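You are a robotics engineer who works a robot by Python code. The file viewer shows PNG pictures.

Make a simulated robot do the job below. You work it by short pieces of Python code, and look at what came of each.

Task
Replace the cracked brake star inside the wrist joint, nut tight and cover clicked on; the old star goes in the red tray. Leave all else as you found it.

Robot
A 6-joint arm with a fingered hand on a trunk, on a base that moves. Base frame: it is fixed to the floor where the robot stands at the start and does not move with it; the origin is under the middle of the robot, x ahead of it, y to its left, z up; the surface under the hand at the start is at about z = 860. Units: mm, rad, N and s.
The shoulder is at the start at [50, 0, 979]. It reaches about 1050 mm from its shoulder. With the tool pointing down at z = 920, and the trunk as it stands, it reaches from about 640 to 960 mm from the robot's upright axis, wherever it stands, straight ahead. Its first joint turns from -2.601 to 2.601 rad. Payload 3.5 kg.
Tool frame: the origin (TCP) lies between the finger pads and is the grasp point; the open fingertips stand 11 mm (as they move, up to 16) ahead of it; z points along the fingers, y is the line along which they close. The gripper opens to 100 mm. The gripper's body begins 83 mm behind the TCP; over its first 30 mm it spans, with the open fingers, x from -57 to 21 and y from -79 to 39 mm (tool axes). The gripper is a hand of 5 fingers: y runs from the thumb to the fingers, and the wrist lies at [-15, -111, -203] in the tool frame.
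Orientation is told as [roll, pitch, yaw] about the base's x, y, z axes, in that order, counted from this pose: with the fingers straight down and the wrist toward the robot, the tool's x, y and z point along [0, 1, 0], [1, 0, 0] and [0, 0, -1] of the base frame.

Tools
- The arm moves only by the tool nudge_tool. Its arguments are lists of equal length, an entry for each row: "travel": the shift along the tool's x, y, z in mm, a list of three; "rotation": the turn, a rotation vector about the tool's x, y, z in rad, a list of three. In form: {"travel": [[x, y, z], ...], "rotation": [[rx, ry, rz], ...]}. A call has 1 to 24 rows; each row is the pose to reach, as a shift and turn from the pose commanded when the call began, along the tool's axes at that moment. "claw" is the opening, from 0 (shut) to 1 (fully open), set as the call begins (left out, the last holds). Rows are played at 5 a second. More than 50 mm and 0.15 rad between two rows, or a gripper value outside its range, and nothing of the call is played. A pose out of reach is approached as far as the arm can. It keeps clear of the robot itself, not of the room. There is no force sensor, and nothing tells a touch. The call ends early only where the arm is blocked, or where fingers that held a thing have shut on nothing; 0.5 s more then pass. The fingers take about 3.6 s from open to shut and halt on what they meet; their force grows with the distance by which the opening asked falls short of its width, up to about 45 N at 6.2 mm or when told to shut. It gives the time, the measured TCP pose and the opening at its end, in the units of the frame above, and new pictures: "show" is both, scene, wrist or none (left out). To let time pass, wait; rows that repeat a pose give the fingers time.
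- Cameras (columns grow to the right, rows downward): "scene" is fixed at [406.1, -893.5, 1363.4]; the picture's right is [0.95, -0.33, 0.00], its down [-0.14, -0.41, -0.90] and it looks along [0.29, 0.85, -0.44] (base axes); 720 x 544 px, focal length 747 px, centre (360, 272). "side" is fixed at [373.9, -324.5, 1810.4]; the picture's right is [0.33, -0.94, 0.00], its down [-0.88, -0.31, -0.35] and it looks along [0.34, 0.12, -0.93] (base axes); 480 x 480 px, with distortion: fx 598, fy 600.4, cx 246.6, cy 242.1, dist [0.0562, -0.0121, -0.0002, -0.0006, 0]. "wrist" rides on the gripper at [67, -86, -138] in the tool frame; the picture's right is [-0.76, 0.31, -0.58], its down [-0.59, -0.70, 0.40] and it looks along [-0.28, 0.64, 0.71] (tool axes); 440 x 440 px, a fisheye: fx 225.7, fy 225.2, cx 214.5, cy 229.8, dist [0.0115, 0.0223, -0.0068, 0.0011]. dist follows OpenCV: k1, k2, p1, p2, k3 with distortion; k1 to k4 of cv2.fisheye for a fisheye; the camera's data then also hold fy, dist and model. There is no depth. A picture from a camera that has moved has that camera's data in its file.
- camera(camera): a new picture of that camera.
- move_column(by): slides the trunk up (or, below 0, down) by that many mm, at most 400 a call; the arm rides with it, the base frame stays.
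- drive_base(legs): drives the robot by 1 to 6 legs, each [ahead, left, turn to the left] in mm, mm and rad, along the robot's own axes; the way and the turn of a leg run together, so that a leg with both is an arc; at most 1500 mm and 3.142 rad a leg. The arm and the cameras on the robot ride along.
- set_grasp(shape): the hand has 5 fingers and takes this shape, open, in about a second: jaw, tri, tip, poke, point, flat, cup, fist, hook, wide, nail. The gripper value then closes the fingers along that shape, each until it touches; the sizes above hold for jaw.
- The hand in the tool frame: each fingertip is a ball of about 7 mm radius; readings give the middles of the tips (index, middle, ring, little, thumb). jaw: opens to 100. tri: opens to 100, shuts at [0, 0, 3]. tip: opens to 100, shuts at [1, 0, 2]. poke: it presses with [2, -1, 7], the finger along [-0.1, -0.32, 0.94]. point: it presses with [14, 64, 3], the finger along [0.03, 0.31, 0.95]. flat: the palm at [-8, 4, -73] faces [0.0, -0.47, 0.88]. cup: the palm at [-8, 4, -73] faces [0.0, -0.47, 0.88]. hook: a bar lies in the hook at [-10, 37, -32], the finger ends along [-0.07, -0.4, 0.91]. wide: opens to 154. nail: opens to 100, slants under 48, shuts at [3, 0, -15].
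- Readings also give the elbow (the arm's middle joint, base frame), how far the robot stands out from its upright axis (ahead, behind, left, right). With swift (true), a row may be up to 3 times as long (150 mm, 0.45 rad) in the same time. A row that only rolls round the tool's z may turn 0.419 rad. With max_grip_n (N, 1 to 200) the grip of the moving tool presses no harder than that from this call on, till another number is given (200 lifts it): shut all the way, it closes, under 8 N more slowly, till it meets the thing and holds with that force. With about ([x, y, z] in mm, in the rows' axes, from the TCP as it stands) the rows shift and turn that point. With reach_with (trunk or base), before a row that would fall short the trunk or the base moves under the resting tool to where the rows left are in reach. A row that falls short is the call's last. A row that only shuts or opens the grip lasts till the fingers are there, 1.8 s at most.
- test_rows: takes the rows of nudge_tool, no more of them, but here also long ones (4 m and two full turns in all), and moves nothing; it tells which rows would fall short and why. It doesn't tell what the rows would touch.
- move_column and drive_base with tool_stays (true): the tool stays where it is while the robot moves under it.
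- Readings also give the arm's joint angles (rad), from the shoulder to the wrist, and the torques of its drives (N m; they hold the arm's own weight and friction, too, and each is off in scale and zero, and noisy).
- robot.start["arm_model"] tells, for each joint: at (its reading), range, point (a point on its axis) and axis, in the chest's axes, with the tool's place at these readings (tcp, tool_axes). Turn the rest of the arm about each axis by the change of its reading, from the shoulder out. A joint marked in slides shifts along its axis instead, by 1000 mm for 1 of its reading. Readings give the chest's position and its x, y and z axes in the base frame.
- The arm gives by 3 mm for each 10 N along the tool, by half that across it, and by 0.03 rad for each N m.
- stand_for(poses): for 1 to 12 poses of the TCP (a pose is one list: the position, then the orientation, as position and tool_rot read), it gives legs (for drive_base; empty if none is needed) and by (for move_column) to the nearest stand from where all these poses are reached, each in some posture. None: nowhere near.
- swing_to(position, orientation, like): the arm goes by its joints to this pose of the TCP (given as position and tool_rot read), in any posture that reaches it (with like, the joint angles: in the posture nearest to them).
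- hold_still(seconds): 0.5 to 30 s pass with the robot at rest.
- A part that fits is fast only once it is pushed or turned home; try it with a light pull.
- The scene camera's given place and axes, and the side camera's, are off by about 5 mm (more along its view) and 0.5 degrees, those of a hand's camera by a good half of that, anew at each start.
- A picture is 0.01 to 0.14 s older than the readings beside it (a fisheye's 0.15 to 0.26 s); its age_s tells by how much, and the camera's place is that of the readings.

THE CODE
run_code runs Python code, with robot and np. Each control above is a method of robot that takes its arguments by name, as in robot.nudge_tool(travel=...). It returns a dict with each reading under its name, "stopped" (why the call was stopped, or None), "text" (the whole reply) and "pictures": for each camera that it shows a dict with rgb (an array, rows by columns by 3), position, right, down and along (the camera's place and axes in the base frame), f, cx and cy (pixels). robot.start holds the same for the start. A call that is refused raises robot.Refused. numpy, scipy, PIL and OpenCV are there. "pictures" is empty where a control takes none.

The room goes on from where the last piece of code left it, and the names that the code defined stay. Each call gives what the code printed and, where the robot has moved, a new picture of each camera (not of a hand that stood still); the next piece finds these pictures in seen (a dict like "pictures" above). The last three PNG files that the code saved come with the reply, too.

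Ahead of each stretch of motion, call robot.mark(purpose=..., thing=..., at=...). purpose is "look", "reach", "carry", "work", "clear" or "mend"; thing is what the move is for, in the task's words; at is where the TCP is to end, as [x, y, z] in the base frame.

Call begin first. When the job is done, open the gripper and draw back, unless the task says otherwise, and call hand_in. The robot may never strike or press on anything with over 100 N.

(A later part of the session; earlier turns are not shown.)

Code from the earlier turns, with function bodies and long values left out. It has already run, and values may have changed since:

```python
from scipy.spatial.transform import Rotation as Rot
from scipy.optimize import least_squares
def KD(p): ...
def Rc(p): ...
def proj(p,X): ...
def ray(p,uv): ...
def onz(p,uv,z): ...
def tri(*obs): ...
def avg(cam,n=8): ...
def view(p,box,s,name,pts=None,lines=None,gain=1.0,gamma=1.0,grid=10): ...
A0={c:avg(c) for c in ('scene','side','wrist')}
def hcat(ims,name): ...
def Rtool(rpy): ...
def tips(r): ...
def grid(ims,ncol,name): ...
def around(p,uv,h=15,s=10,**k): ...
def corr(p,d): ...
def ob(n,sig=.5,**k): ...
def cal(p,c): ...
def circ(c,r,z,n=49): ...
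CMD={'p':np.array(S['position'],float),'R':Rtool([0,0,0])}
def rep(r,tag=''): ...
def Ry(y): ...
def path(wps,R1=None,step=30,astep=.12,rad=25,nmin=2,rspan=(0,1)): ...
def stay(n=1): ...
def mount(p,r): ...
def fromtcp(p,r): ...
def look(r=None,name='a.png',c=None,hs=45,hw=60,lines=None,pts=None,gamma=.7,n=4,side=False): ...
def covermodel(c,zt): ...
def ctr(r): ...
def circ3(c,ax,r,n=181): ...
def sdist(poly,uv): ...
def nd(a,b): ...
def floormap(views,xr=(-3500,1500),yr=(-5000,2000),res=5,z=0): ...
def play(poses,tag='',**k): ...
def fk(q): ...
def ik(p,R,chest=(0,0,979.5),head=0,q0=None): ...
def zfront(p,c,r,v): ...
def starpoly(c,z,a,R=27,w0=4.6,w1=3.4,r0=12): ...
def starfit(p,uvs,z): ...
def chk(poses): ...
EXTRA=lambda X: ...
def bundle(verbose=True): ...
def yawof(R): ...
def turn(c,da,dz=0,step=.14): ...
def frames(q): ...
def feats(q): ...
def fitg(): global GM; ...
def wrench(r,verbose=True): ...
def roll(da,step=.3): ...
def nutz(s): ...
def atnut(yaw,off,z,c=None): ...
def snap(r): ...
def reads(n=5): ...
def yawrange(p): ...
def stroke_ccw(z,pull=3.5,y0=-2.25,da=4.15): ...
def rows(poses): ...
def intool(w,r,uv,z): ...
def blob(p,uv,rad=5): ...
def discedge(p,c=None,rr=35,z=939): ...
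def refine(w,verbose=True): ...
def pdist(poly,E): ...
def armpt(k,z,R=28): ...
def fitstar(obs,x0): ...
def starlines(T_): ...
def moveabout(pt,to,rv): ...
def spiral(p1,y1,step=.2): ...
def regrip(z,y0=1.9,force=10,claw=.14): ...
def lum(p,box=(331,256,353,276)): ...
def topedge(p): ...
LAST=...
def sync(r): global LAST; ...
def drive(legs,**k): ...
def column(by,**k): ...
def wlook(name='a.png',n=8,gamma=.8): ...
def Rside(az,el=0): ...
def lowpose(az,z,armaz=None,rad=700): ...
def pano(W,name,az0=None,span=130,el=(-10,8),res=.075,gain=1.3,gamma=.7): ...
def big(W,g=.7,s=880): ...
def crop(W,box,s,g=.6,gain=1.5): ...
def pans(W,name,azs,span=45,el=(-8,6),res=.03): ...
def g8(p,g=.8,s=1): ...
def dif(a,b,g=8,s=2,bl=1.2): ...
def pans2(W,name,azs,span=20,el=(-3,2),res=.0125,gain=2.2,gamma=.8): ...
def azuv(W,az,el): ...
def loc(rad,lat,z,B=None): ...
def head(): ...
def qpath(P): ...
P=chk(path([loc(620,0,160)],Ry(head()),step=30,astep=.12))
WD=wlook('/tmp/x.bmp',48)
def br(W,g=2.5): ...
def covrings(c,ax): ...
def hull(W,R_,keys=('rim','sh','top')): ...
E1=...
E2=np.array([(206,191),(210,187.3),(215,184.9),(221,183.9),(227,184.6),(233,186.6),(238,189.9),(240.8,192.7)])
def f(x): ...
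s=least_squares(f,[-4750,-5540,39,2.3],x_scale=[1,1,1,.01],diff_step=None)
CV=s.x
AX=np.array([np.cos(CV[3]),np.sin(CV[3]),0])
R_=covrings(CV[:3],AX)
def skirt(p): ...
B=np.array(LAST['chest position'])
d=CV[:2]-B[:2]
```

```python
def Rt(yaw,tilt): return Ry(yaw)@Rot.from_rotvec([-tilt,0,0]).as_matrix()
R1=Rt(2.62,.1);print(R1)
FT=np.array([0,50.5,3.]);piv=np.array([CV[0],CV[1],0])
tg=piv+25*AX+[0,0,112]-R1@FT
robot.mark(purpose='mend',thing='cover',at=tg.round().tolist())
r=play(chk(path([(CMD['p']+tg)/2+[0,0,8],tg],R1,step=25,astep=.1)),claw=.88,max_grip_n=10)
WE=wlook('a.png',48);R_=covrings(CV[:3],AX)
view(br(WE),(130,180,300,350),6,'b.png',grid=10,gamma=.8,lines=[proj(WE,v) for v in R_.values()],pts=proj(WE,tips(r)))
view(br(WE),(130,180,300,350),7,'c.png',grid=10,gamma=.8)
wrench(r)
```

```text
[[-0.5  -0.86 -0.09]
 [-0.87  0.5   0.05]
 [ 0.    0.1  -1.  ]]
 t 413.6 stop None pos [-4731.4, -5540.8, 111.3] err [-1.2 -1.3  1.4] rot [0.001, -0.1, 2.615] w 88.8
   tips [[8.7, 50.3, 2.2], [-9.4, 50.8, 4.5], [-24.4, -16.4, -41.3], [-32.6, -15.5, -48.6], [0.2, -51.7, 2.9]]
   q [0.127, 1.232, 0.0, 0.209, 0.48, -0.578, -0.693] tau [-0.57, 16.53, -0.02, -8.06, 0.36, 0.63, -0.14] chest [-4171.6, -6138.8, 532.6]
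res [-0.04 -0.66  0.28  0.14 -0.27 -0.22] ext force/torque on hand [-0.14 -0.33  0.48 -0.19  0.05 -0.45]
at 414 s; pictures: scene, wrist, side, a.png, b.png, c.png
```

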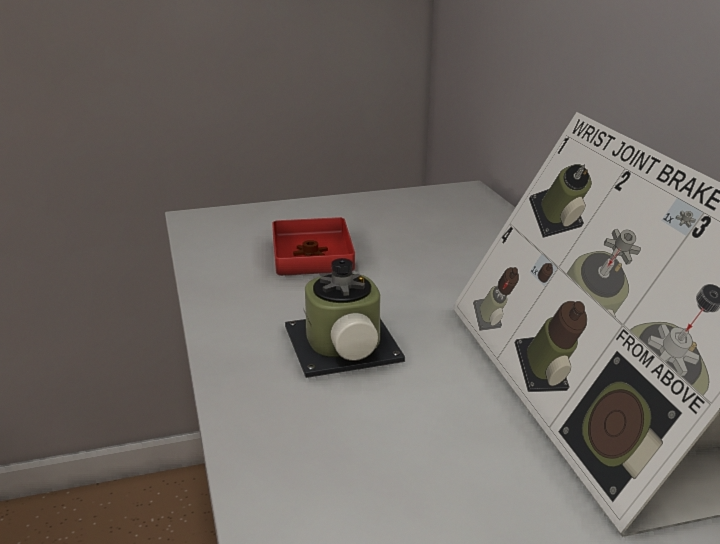

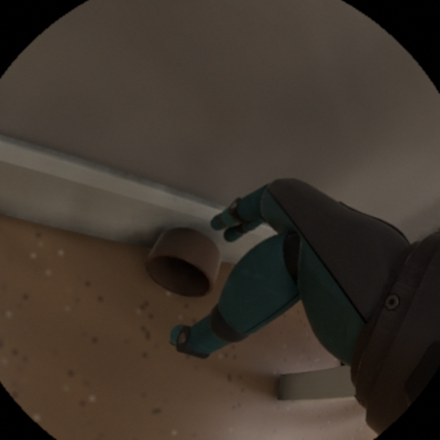

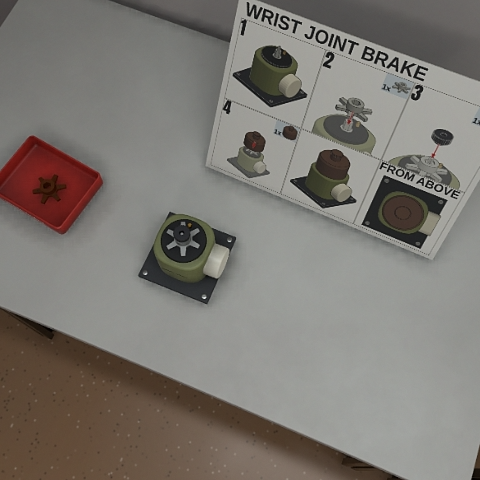

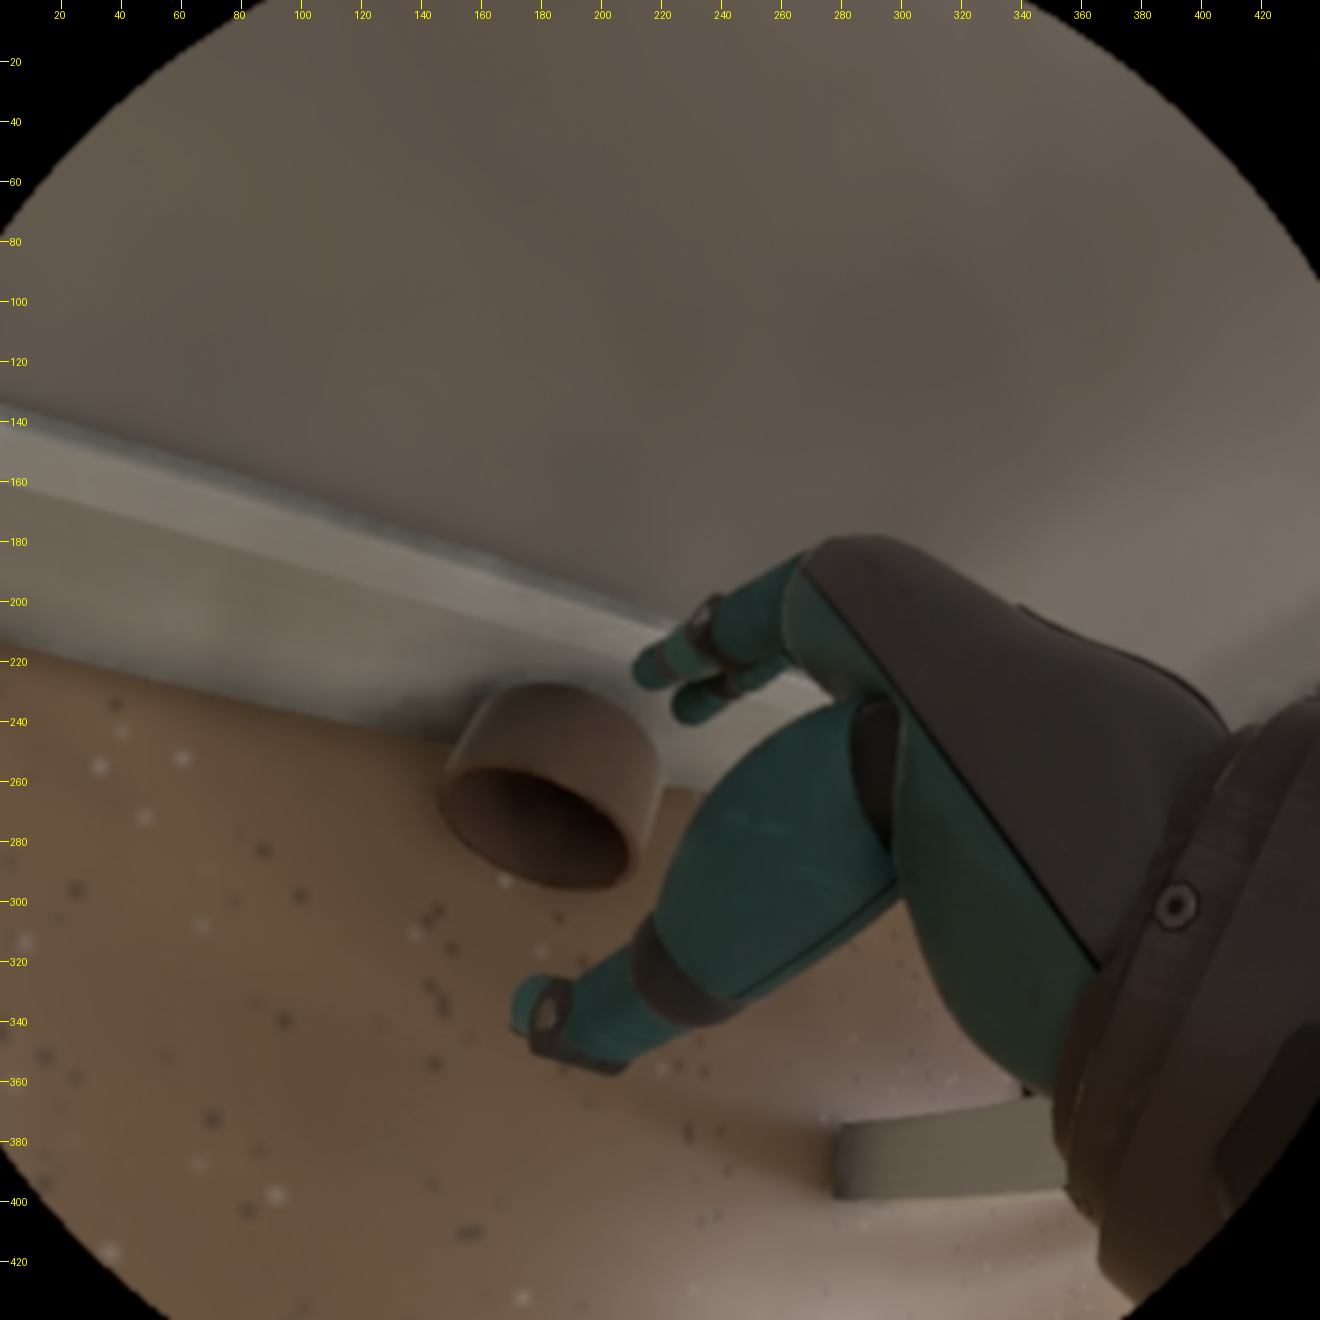

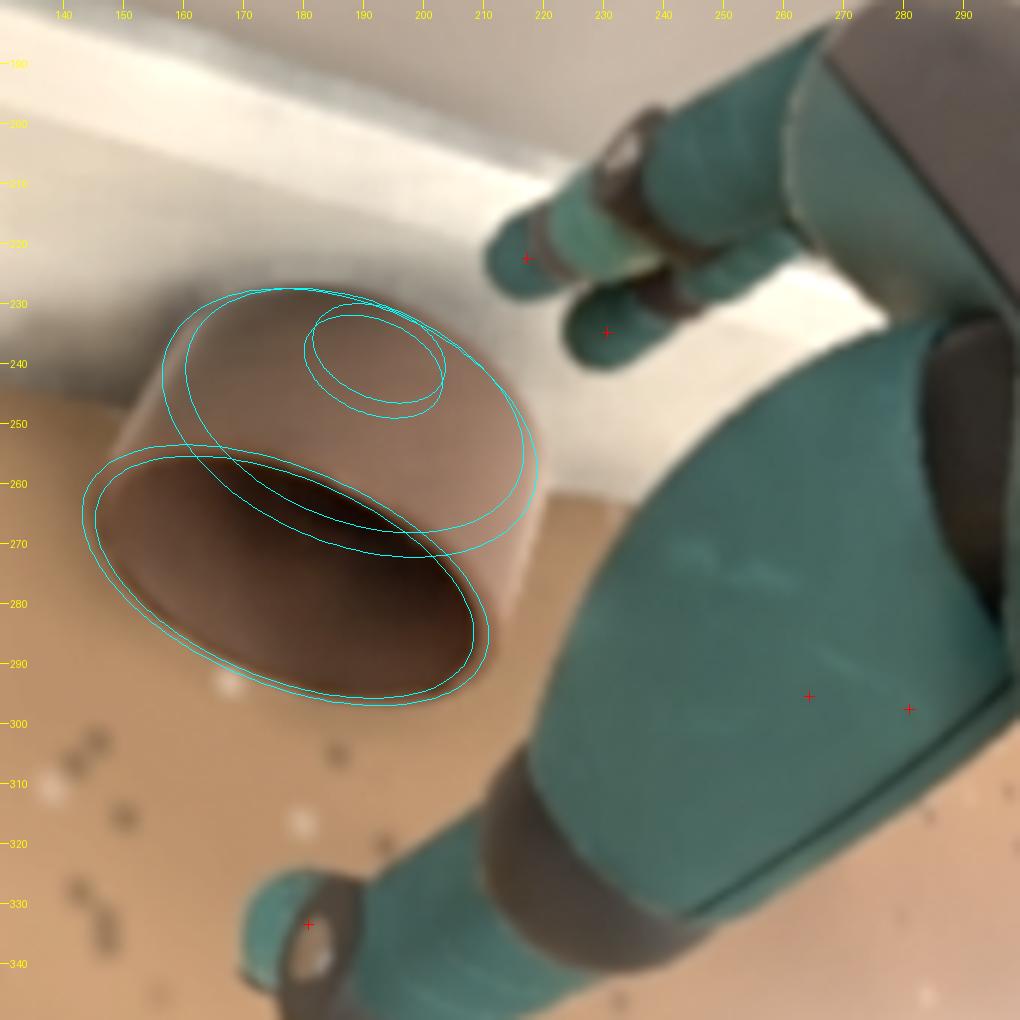

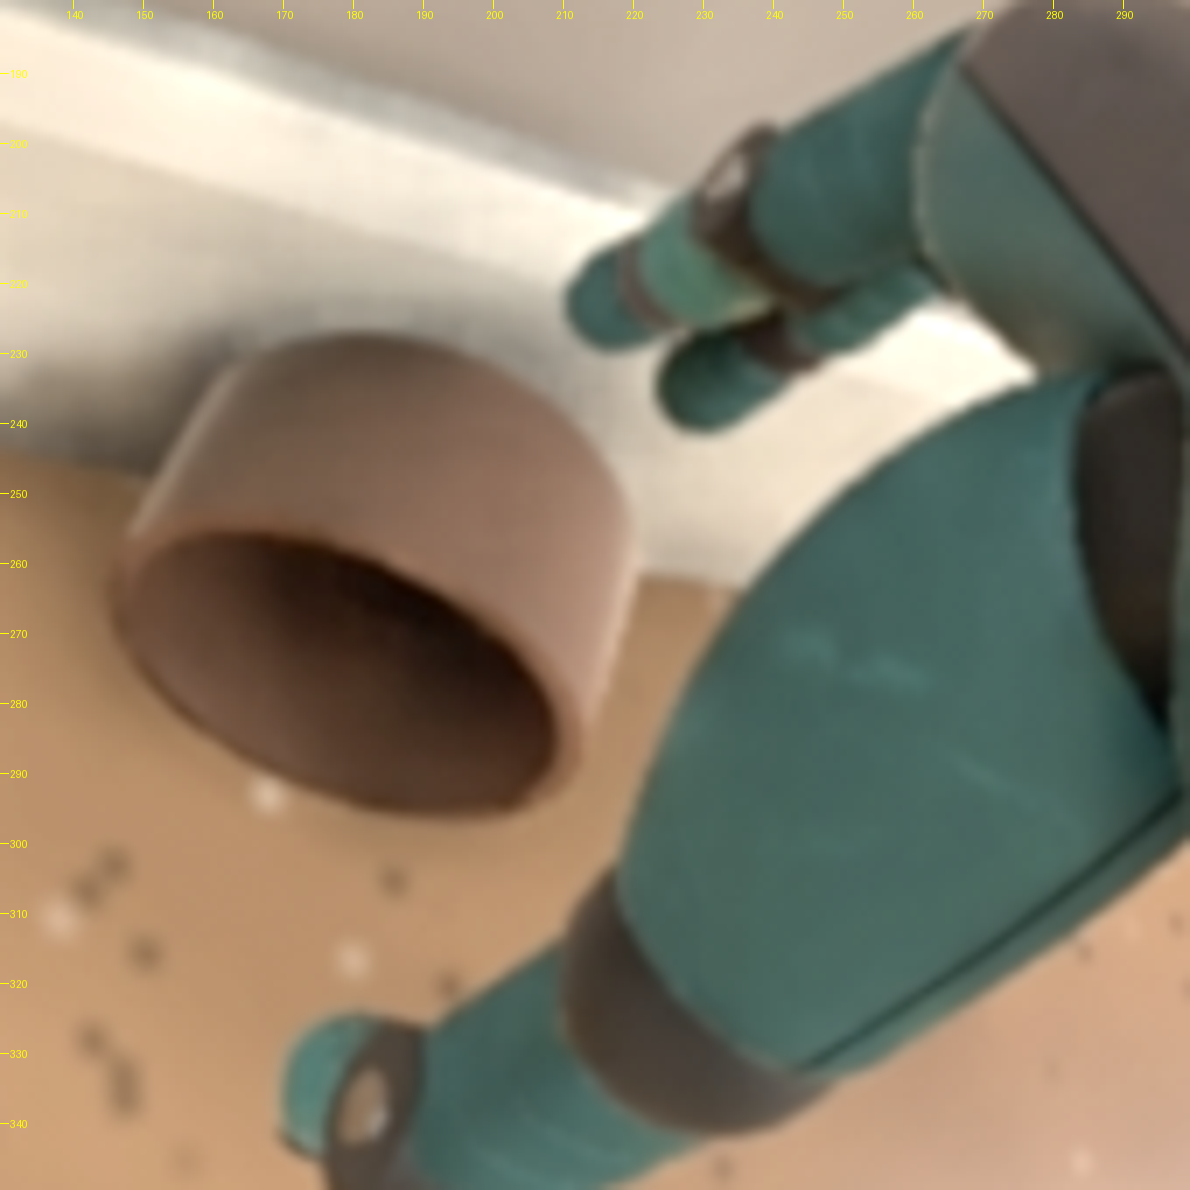

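```python
def cv_(pts,x0=130,y0=180,s=7): return np.array([(x0+x/s-.5,y0+y/s-.5) for x,y in pts])
F1=cv_([(108,600),(125,535),(170,450),(225,372),(280,343),(360,331),(440,345),(520,382),(590,440),(628,500),(638,560),(622,640),(597,720),(575,775),(530,810),(460,822),(380,812),(300,785),(220,745),(150,685),(120,640)])
F2=cv_([(125,600),(150,555),(200,535),(260,533),(330,547),(400,572),(470,617),(530,675),(555,735),(545,778)])
def f(x,both=True):
    R_=covrings(x[:3],[np.cos(x[3]),np.sin(x[3]),0]);R_['inner']=circ3(x[:3],[np.cos(x[3]),np.sin(x[3]),0],x[4])
    return np.r_[pdist(hull(WE,R_),F1),pdist(hull(WE,R_,('inner',)),F2),both*.5*pdist(hull(WD,R_),E1),both*.5*pdist(hull(WD,R_,('inner',)),E2)]
for both in (False,True):
    s=least_squares(f,np.r_[CV,36],x_scale=[1,1,1,.01,1],args=(both,));print(s.x,np.degrees(s.x[3]),s.fun.round(1))
CV2=s.x;AX=np.array([np.cos(CV2[3]),np.sin(CV2[3]),0]);R_=covrings(CV2[:3],AX)
pts=np.array([onz(WE,uv,0) for uv in [(2,215),(60,229),(100,237.5),(131,244),(224,261.5),(233,263)]]);print(pts.round(),skirt(pts).round(1))
for z in(85,90,100):print(z,skirt([onz(WE,uv,z) for uv in [(2,162),(100,187.5),(131,197),(200,218)]]).round(1),skirt([onz(WE,uv,z) for uv in [(2,134),(100,163),(200,198)]]).round(1))
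print({k:skirt(v).min().round(1) for k,v in R_.items()})
LAT=np.array([-AX[1],AX[0],0]);piv=np.array([CV2[0],CV2[1],CV2[2]-39])
print([((t-piv)@AX,(t-piv)@LAT,t[2]-piv[2],skirt(t)[0]) for t in tips(LAST)[[0,1,4]]])
```

```text
[-4751.78 -5526.03    40.39     2.62    35.03] 150.35486285744088 [-0.3  0.4  0.9  0.  -0.4  0.  -0.1 -0.2 -0.  -0.3 -0.1  0.8  0.7  0.2  0.  -0.2 -0.5 -0.7 -0.4 -0.3 -0.4  0.5  0.2  0.  -0.1 -0.2 -0.  -0.5 -0.4 -0.3  0.5  0.   0.   0.   0.  -0.  -0.   0.  -0.
 -0.  -0.  -0.  -0.  -0.  -0.   0.   0.   0.   0.   0.  -0.  -0.  -0.  -0. ]
[-4752.11 -5525.62    39.53     2.62    35.15] 150.33097953904348 [-0.3  0.5  1.   0.1 -0.3  0.2  0.1  0.   0.2 -0.   0.1  1.   0.9  0.4  0.1 -0.1 -0.4 -0.7 -0.4 -0.3 -0.3  0.4  0.2 -0.  -0.1 -0.2 -0.  -0.4 -0.4 -0.1  0.6  0.4  0.5  0.4  0.2 -0.  -0.1  0.1  0.
 -0.1 -0.5 -0.7 -0.7 -0.7 -0.4  0.4  0.3  0.1  0.1  0.1 -0.1 -0.3 -0.5 -0.5]
[[-4810. -5723.     0.]
 [-4808. -5652.    -0.]
 [-4806. -5604.     0.]
 [-4805. -5564.    -0.]
 [-4798. -5415.     0.]
 [-4797. -5396.     0.]] [1.5 1.1 0.4 0.2 0.1 0. ]
85 [ 1.1 -1.3 -0.8 -0. ] [-29.6 -30.1 -28.3]
90 [5.2 2.9 3.4 4.2] [-24.5 -25.  -23.2]
100 [13.5 11.4 11.9 12.5] [-14.2 -14.7 -13.1]
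{'rim': np.float64(33.2), 'inner': np.float64(34.4), 'sh': np.float64(-0.7), 'top': np.float64(-2.7), 'lip': np.float64(-6.7), 'knob': np.float64(-10.0)}
[(np.float64(24.832654000847995), np.float64(11.19955480155546), np.float64(113.61485997030229), np.float64(23.706560168464485)), (np.float64(25.402826914054664), np.float64(-6.9038330974571505), np.float64(111.358258670351), np.float64(31.451562715799227)), (np.float64(-76.6576808354616), np.float64(3.5900821134022527), np.float64(102.72689137088736), np.float64(117.6211564506692))]
at 414 s; pictures: none, as the robot has not moved
```

```python
R2=Rt(2.625,.1)@Rot.from_rotvec([0,-.08,0]).as_matrix()
FT=np.array([-.35,50.55,3.35])
OFF=np.array(LAST['position'])-CMD['p']
def fpose(u,h,l=-.7): return (piv+u*AX+l*LAT+[0,0,h]-R2@FT-OFF,R2)
robot.mark(purpose='mend',thing='cover',at=fpose(45.5,80)[0].round().tolist())
r=play(chk(path([fpose(45.5,96)[0],fpose(45.5,80)[0]],R2,step=8,rad=10)))
wrench(r)
WF=wlook('/tmp/x.bmp',24)
view(br(WF),(130,180,300,350),6,'b.png',grid=10,gamma=.8,lines=[proj(WF,v) for v in R_.values()],pts=proj(WF,tips(r)))
print([np.round(((t-piv)@AX,(t-piv)@LAT,t[2]-piv[2],skirt(t)[0]),1) for t in tips(LAST)[[0,1,4]]])
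```

```text
t 415.4 stop None pos [-4746.6, -5527.7, 79.5] err [-0.2 -1.   2.1] rot [-0.083, -0.102, 2.624] w 88.7
   tips [[9.1, 50.8, 1.7], [-9.4, 50.8, 4.5], [-24.4, -16.4, -41.3], [-32.6, -15.5, -48.6], [0.2, -51.7, 2.9]]
   q [0.101, 1.196, 0.0, 0.234, 0.386, -0.494, -0.656] tau [-0.36, 16.86, -0.12, -9.44, 0.21, 0.64, -0.08] chest [-4171.6, -6138.8, 532.6]
res [ 0.17 -0.75 -0.24  0.03 -0.52 -0.2 ] ext force/torque on hand [ 0.79 -0.05  0.66 -0.2  -0.07 -0.45]
[array([45. ,  8. , 81.7,  7.2]), array([ 45.1, -10.6,  80.5,  15.6]), array([-57. ,  -1. ,  70.8, 102.1])]
at 415 s; pictures: scene, wrist, side, b.png
```

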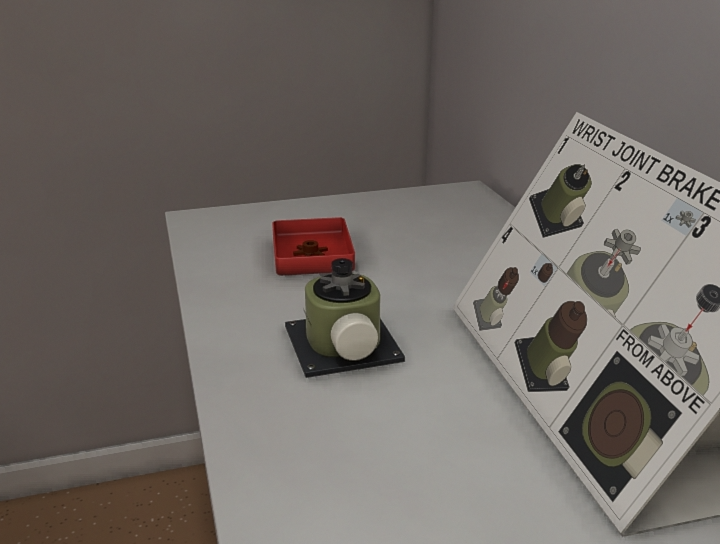

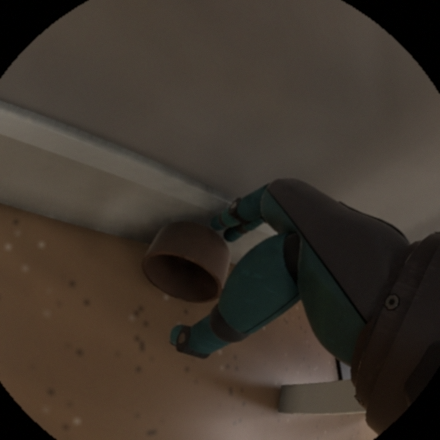

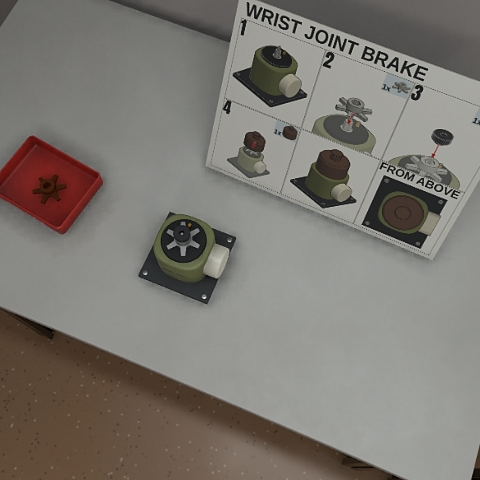

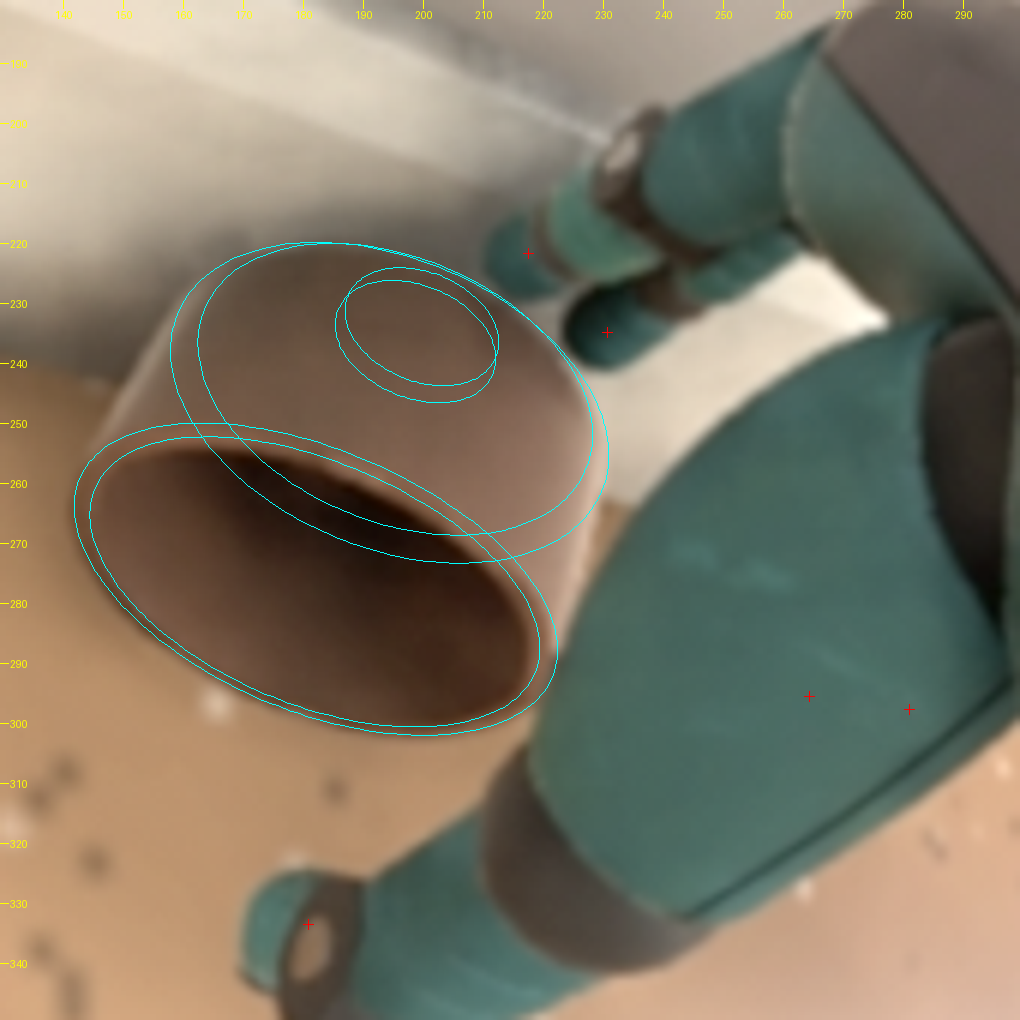

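```python
P=[fpose(45.8,77.5),fpose(44.5,76)]+[fpose(87.8*np.sin(a),87.8*np.cos(a)) for a in np.radians([27,22,16,10,4,-2,-8,-13,-17,-20])]+[fpose(-34,88),fpose(-36,96)]
robot.mark(purpose='mend',thing='cover',at=P[-1][0].round().tolist())
r=play(chk(P));wrench(r)
WG=wlook('a.png',16)
view(br(WG),(130,180,300,350),6,'b.png',grid=10,gamma=.8,pts=proj(WG,tips(r)))
```

```text
t 418.6 stop None pos [-4676.4, -5566.6, 93.3] err [-0.9  0.5 -0.1] rot [-0.083, -0.102, 2.624] w 88.0
   tips [[9.1, 50.8, 1.7], [-9.4, 50.8, 4.5], [-24.4, -16.4, -41.3], [-32.6, -15.5, -48.6], [0.2, -51.7, 2.9]]
   q [0.15, 1.176, 0.0, 0.159, 0.459, -0.494, -0.761] tau [0.12, 16.51, -0.11, -10.39, 0.15, 0.47, -0.07] chest [-4171.5, -6138.9, 532.5]
res [ 0.65  0.95 -0.72 -0.06 -0.63 -0.19] ext force/torque on hand [ 1.19  0.51 -0.91 -0.23 -0.25 -0.5 ]
at 419 s; pictures: scene, wrist, side, a.png, b.png
```

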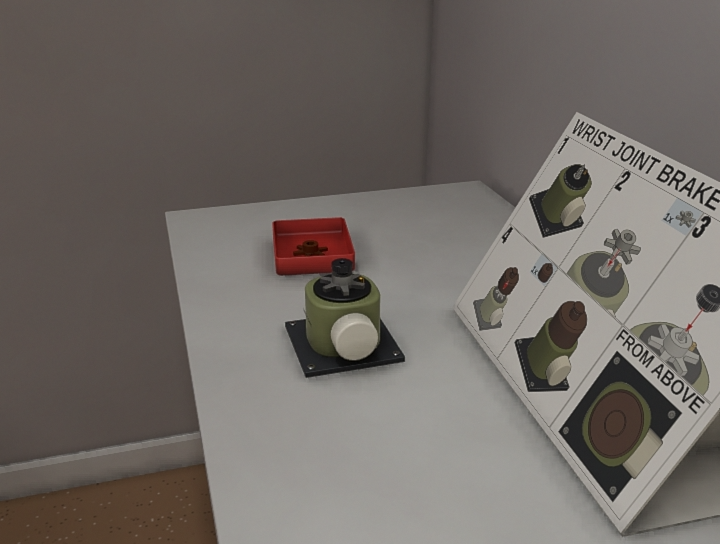

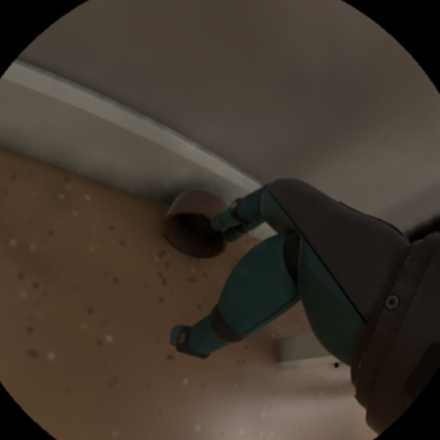

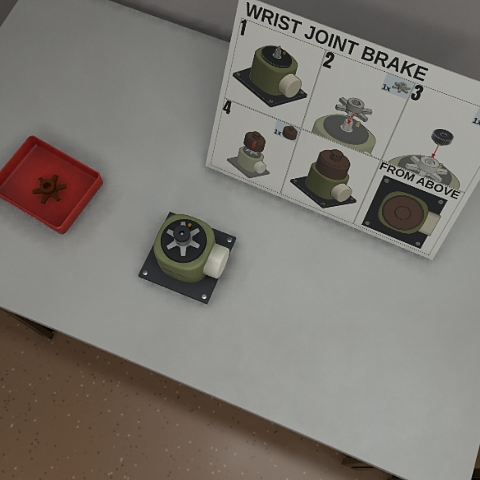

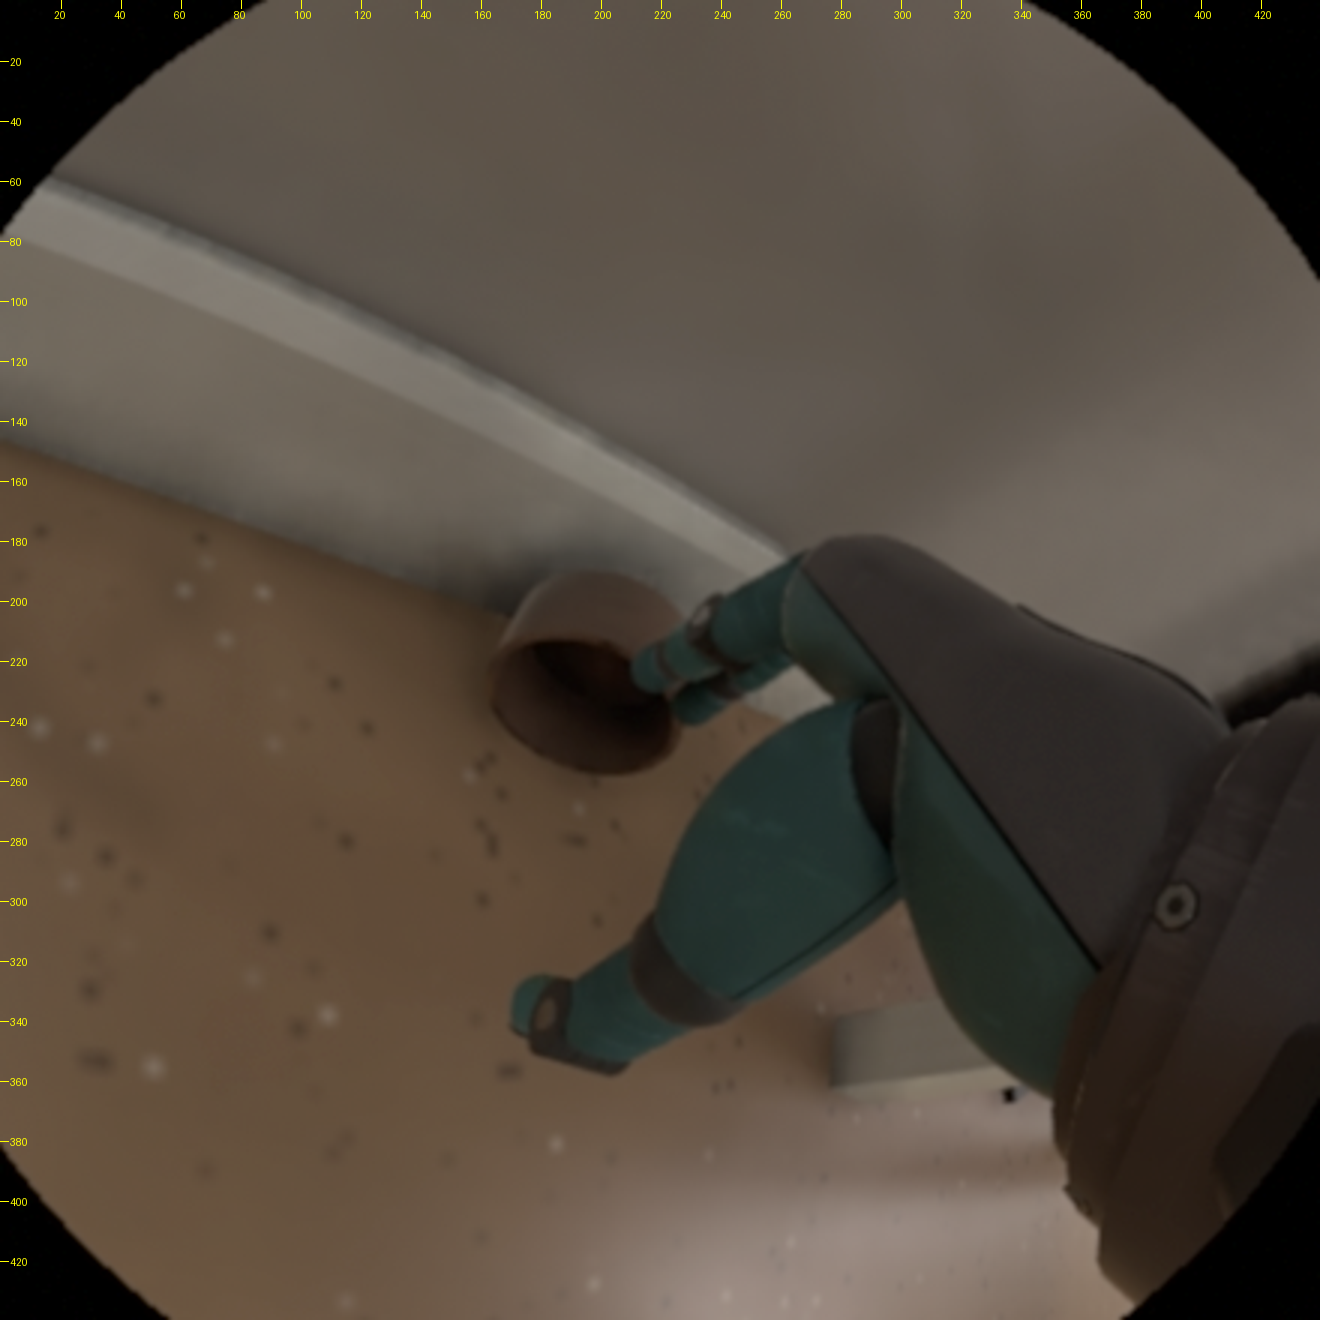

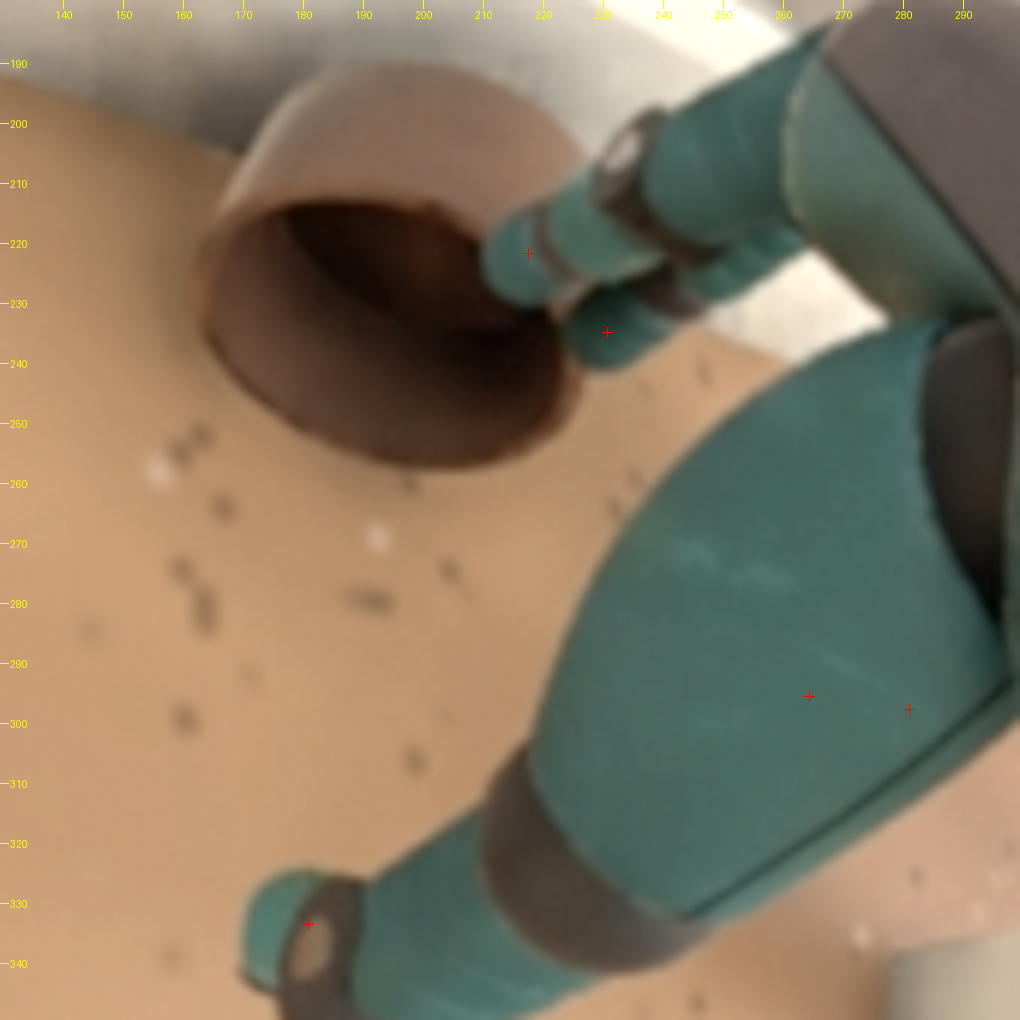

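```python
WG=wlook('/tmp/x.bmp',32)
G1=cv_([(191,295),(205,232),(245,160),(290,100),(340,70),(400,60),(470,72),(530,100),(583,150),(586,385),(555,432),(500,463),(430,473),(350,459),(280,425),(220,372),(198,330)],s=6)
G2=cv_([(207,295),(222,245),(262,212),(320,200),(390,206),(460,226),(558,340),(563,385)],s=6)
def covrings(c,ax,R=38.5,Ri=35,H=42,fr=4):
    ax=np.array(ax,float);c=np.array(c,float)
    return dict(rim=circ3(c,ax,R),inner=circ3(c,ax,Ri),sh=circ3(c+(H-fr)*ax,ax,R),mid=circ3(c+(H-.293*fr)*ax,ax,R-.293*fr),top=circ3(c+H*ax,ax,R-fr),lip=circ3(c+57*ax,ax,15),knob=circ3(c+61*ax,ax,14.5))
KS=('rim','sh','mid','top')
def res_(W,x,sh,A,Bq):
    R_=covrings(x[:3],[np.cos(x[3]),np.sin(x[3]),0],*sh);return np.r_[pdist(hull(W,R_,KS),A),pdist(hull(W,R_,('inner',)),Bq),(x[2]-sh[0])/2]
def f(x): return np.r_[res_(WE,x[:4],x[8:],F1,F2),.5*res_(WD,x[:4],x[8:],E1,E2),res_(WG,x[4:8],x[8:],G1,G2)]
s=least_squares(f,np.r_[CV2[:4],CV2[:4],38.5,35,42,4],x_scale=[1,1,1,.01]*2+[1]*4);print(s.x,np.degrees(s.x[[3,7]]),np.abs(s.fun).max())
d=s.x[4:7]-s.x[:3];print(d@AX,d@LAT,d[2])
CV3=s.x[4:8];SH=s.x[8:]
Rn=covrings(CV3[:3],[np.cos(CV3[3]),np.sin(CV3[3]),0],*SH)
view(br(WG),(140,170,260,290),8,'b.png',grid=10,gamma=.8,lines=[proj(WG,v) for v in Rn.values()])
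print({k:skirt(v).min().round(1) for k,v in Rn.items()})
view(A0['scene'],(295,225,390,315),11,'a.png',gamma=.7)
```

```text
[-4752.46 -5525.16    38.95     2.63 -4739.5  -5531.63    38.65     2.67    39.45    35.29    42.06     6.78] [150.47 152.74] 0.7521508168333197
-14.46488339175639 -0.7909254756448263 -0.30238565662671135
{'rim': np.float64(47.3), 'inner': np.float64(49.1), 'sh': np.float64(15.2), 'mid': np.float64(11.7), 'top': np.float64(11.9), 'lip': np.float64(5.7), 'knob': np.float64(2.3)}
at 419 s; pictures: b.png, a.png
```

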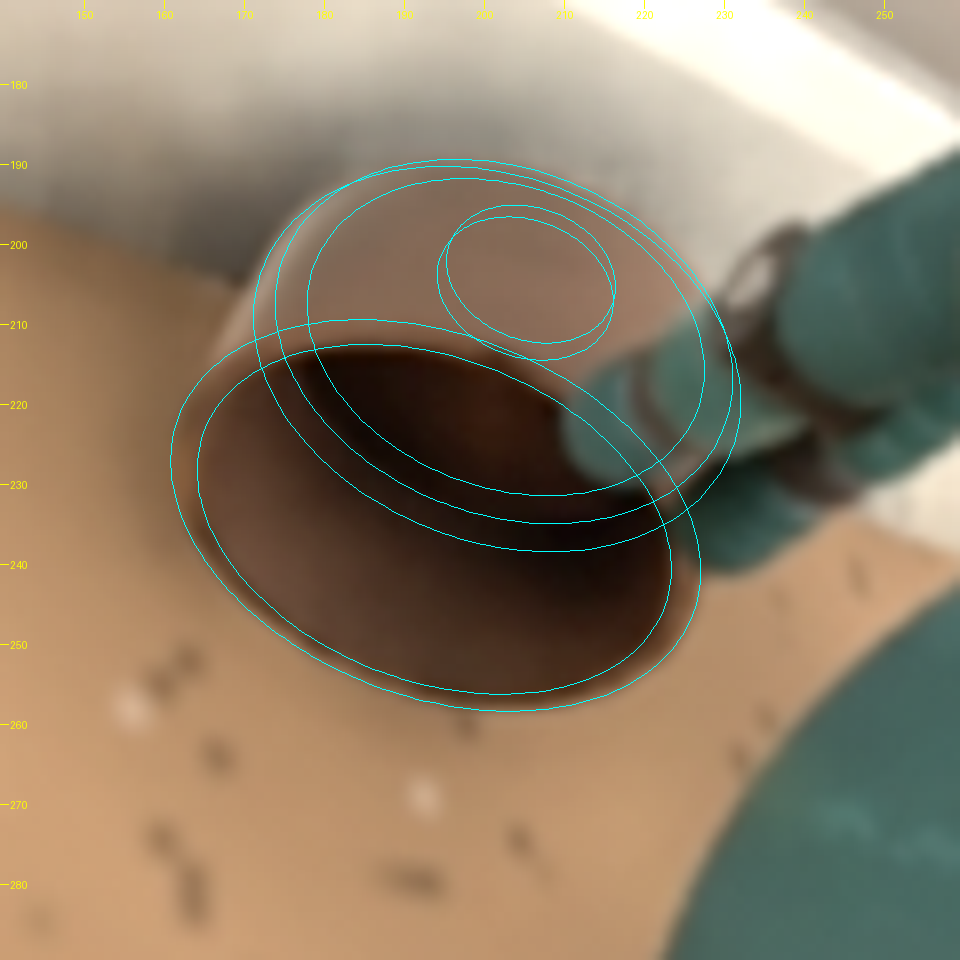

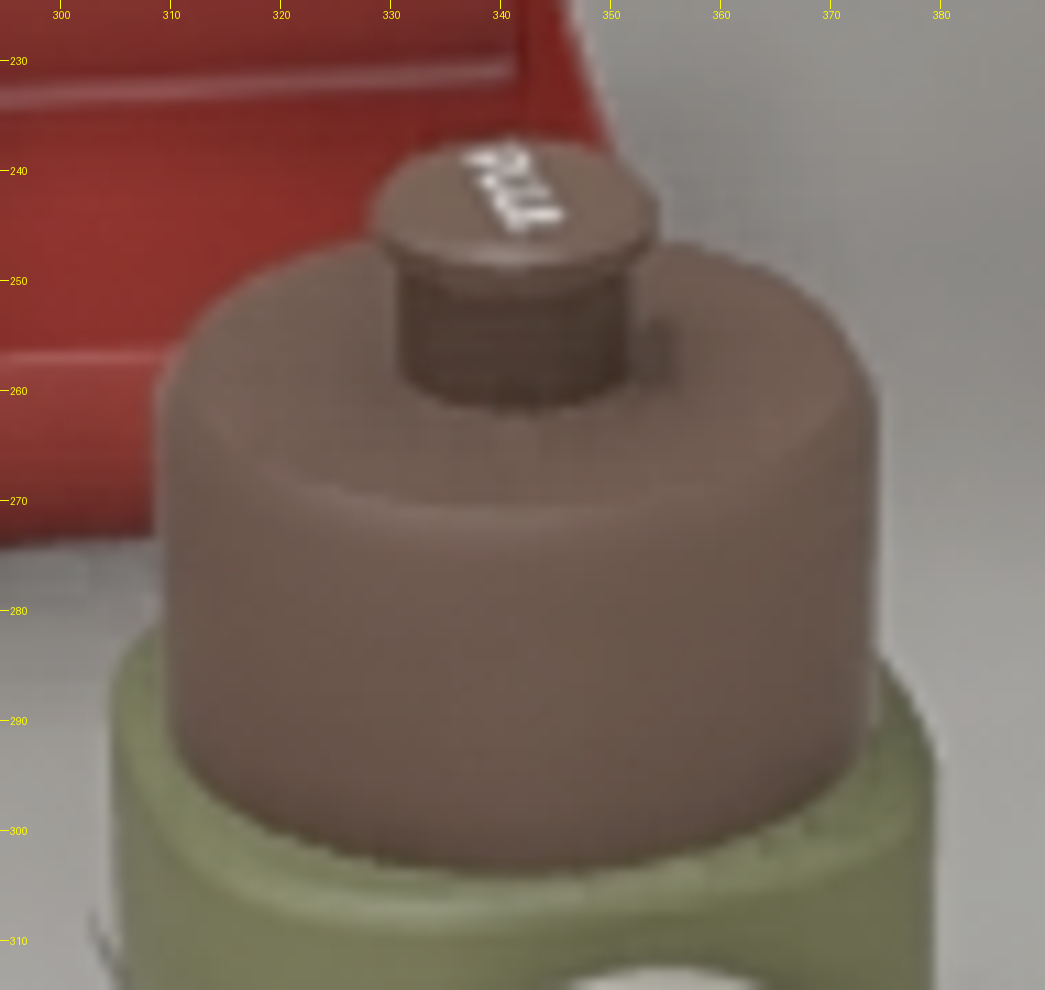

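```python
AX=np.array([np.cos(CV3[3]-.015),np.sin(CV3[3]-.015),0]);LAT=np.array([-AX[1],AX[0],0]);piv=np.array([CV3[0],CV3[1],CV3[2]-39.4]);EZ=np.array([0,0,1.])
print('leg',[onz(WG,uv,0).round() for uv in [(279,339),(277,362)]],[onz(WE,uv,0).round() for uv in [(280,374),(277,399)]])
LEG=np.array([-4565,-5335.])
def Rphi(ph):
    z=np.sin(ph)*AX-np.cos(ph)*EZ;return np.array([np.cross(LAT,z),LAT,z]).T
GC=np.array([0,-.7,3.]);PH0=np.radians(15)
def gpose(th,back=0,lift=0):
    u,h=19,39.4;c=piv+(u*np.cos(th)-h*np.sin(th))*AX+(u*np.sin(th)+h*np.cos(th)+lift)*EZ
    R=Rphi(PH0+th);return (c-R@(GC+[0,0,back]),R)
KP={'cam':((67,-86,-138),20),'wrist':((-15,-111,-203),62),'litMCP':((-48,28,-85),11),'litPIP':((-48,28,-50),9),'mid':((-9,57,3),7),'midPIP':((-10,58,-40),9),'thumb':((0,-58,3),8),'idxMCP':((14,45,-75),11)}
def clr(p,R):
    return {k:(round(skirt(p+R@np.array(v))[0]+14-rr_),round((p+R@np.array(v))[2]-rr_),round(np.linalg.norm((p+R@np.array(v))[:2]-LEG)-rr_-30)) for k,(v,rr_) in KP.items()}
pre=gpose(0,55)
P=path([(CMD['p']+pre[0])/2+[0,0,12],pre[0]],pre[1],step=25,astep=.14)
P2=[gpose(0)]+[gpose(np.radians(t),0,3) for t in range(5,56,5)]
print(len(P));print(qpath(P+P2))
for p,R in P[::3]+[P[-1]]+P2[::2]+P2[-1:]:print(clr(p,R))
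print(robot.test_rows(**rows(P))['text'][:200]);print(robot.test_rows(**rows(P[::2]+P2))['text'][:200])
```

```text
leg [array([-4602., -5340.,     0.]), array([-4565., -5358.,     0.])] [array([-4603., -5340.,     0.]), array([-4566., -5360.,    -0.])]
16
[[ 0.16  1.18  0.    0.16  0.51 -0.51 -0.84  1.  ]
 [ 0.16  1.18  0.    0.17  0.57 -0.54 -0.95  1.  ]
 [ 0.17  1.19  0.    0.17  0.64 -0.59 -1.08  1.  ]
 [ 0.18  1.19  0.    0.18  0.7  -0.65 -1.22  1.  ]
 [ 0.19  1.2   0.    0.19  0.74 -0.72 -1.36  1.  ]
 [ 0.2   1.21  0.    0.21  0.78 -0.8  -1.48  1.  ]
 [ 0.21  1.22  0.    0.22  0.8  -0.89 -1.6   1.  ]
 [ 0.22  1.23  0.    0.24  0.8  -0.97 -1.71  1.  ]
 [ 0.22  1.24  0.    0.26  0.8  -1.06 -1.82  1.  ]
 [ 0.22  1.25  0.    0.27  0.79 -1.14 -1.91  1.  ]
 [ 0.21  1.26  0.    0.29  0.77 -1.21 -2.    1.  ]
 [ 0.21  1.26  0.    0.31  0.76 -1.28 -2.08  1.  ]
 [ 0.21  1.27  0.    0.32  0.73 -1.34 -2.15  1.  ]
 [ 0.2   1.27  0.    0.33  0.72 -1.38 -2.21  0.  ]
 [ 0.2   1.28  0.    0.34  0.7  -1.42 -2.26  0.  ]
 [ 0.19  1.28  0.    0.35  0.69 -1.44 -2.29  0.  ]
 [ 0.18  1.22  0.    0.38  0.69 -1.39 -2.32  0.  ]
 [ 0.2   1.22  0.    0.36  0.74 -1.34 -2.39  0.  ]
 [ 0.21  1.2   0.    0.34  0.8  -1.3  -2.48  0.  ]
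 [ 0.22  1.19  0.    0.33  0.86 -1.25 -2.57  1.  ]
 [ 0.23  1.17  0.    0.32  0.93 -1.22 -2.66  1.  ]
 [ 0.25  1.15  0.    0.31  1.   -1.19 -2.76  1.  ]
 [ 0.26  1.13  0.    0.3   1.07 -1.16 -2.87  1.  ]
 [ 0.27  1.11  0.    0.29  1.15 -1.15 -2.98  1.  ]
 [ 0.29  1.08  0.    0.28  1.24 -1.14 -3.09  0.  ]
 [ 0.3   1.06  0.    0.28  1.32 -1.15 -3.21  0.  ]
 [ 0.31  1.03  0.    0.28  1.4  -1.16 -3.32  0.  ]
 [ 0.32  1.01  0.    0.28  1.48 -1.18 -3.43  0.  ]]
{'cam': (179, 196, 301), 'wrist': (198, 223, 201), 'litMCP': (130, 174, 176), 'litPIP': (130, 142, 175), 'mid': (87, 91, 216), 'midPIP': (87, 131, 216), 'thumb': (186, 77, 226), 'idxMCP': (88, 161, 238)}
{'cam': (194, 197, 281), 'wrist': (197, 226, 172), 'litMCP': (108, 180, 187), 'litPIP': (107, 147, 186), 'mid': (69, 95, 233), 'midPIP': (70, 136, 233), 'thumb': (179, 81, 209), 'idxMCP': (79, 164, 249)}
{'cam': (208, 198, 243), 'wrist': (184, 231, 126), 'litMCP': (79, 186, 207), 'litPIP': (76, 154, 208), 'mid': (50, 100, 255), 'midPIP': (52, 140, 255), 'thumb': (163, 86, 185), 'idxMCP': (72, 167, 262)}
{'cam': (208, 196, 192), 'wrist': (155, 233, 80), 'litMCP': (52, 186, 231), 'litPIP': (48, 154, 233), 'mid': (37, 98, 273), 'midPIP': (42, 138, 272), 'thumb': (136, 87, 169), 'idxMCP': (70, 164, 267)}
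{'cam': (195, 192, 147), 'wrist': (118, 233, 57), 'litMCP': (36, 181, 249), 'litPIP': (30, 149, 253), 'mid': (34, 91, 283), 'midPIP': (40, 131, 280), 'thumb': (108, 85, 167), 'idxMCP': (71, 157, 266)}
{'cam': (182, 191, 124), 'wrist': (94, 233, 56), 'litMCP': (29, 178, 257), 'litPIP': (23, 146, 262), 'mid': (34, 87, 285), 'midPIP': (41, 127, 282), 'thumb': (90, 84, 171), 'idxMCP': (73, 152, 262)}
{'cam': (182, 191, 124), 'wrist': (94, 233, 56), 'litMCP': (29, 178, 257), 'litPIP': (23, 146, 262), 'mid': (34, 87, 285), 'midPIP': (41, 127, 282), 'thumb': (90, 84, 171), 'idxMCP': (73, 152, 262)}
{'cam': (169, 138, 122), 'wrist': (81, 180, 59), 'litMCP': (16, 125, 262), 'litPIP': (10, 93, 267), 'mid': (21, 34, 289), 'midPIP': (28, 74, 285), 'thumb': (77, 31, 176), 'idxMCP': (60, 99, 264)}
{'cam': (193, 124, 127), 'wrist': (119, 175, 53), 'litMCP': (38, 133, 254), 'litPIP': (27, 104, 261), 'mid': (28, 41, 287), 'midPIP': (41, 79, 282), 'thumb': (84, 36, 173), 'idxMCP': (78, 98, 262)}
{'cam': (213, 103, 134), 'wrist': (155, 161, 59), 'litMCP': (61, 134, 249), 'litPIP': (44, 108, 255), 'mid': (35, 44, 285), 'midPIP': (54, 78, 279), 'thumb': (91, 38, 171), 'idxMCP': (94, 91, 261)}
{'cam': (230, 78, 142), 'wrist': (188, 140, 73), 'litMCP': (83, 131, 245), 'litPIP': (63, 108, 251), 'mid': (43, 45, 283), 'midPIP': (67, 74, 277), 'thumb': (97, 38, 169), 'idxMCP': (109, 80, 260)}
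{'cam': (243, 51, 149), 'wrist': (218, 113, 90), 'litMCP': (104, 123, 243), 'litPIP': (81, 105, 247), 'mid': (51, 45, 281), 'midPIP': (80, 68, 276), 'thumb': (104, 37, 167), 'idxMCP': (122, 67, 261)}
{'cam': (252, 21, 154), 'wrist': (243, 81, 108), 'litMCP': (124, 112, 244), 'litPIP': (98, 99, 246), 'mid': (59, 43, 280), 'midPIP': (91, 60, 275), 'thumb': (111, 34, 165), 'idxMCP': (133, 51, 262)}
{'cam': (254, 6, 156), 'wrist': (253, 63, 116), 'litMCP': (134, 105, 245), 'litPIP': (106, 95, 245), 'mid': (62, 42, 279), 'midPIP': (96, 56, 275), 'thumb': (114, 32, 164), 'idxMCP': (137, 43, 263)}
would fall short: row 16 (row 16: joint 3 at its end (1 is at the shoulder); short by 5.0 mm and 0.07 rad; no clear posture reaches the last pose from here; it does with the base 100.0 mm ahead and 0.
would fall short: row 9, 10, 11, 17, 18, 19, 20 (row 9: joint 3 at its end (1 is at the shoulder); short by 55.0 mm and 0.07 rad; another posture of the arm reaches the last pose; with reach_with the
at 419 s; pictures: scene, wrist, side
```

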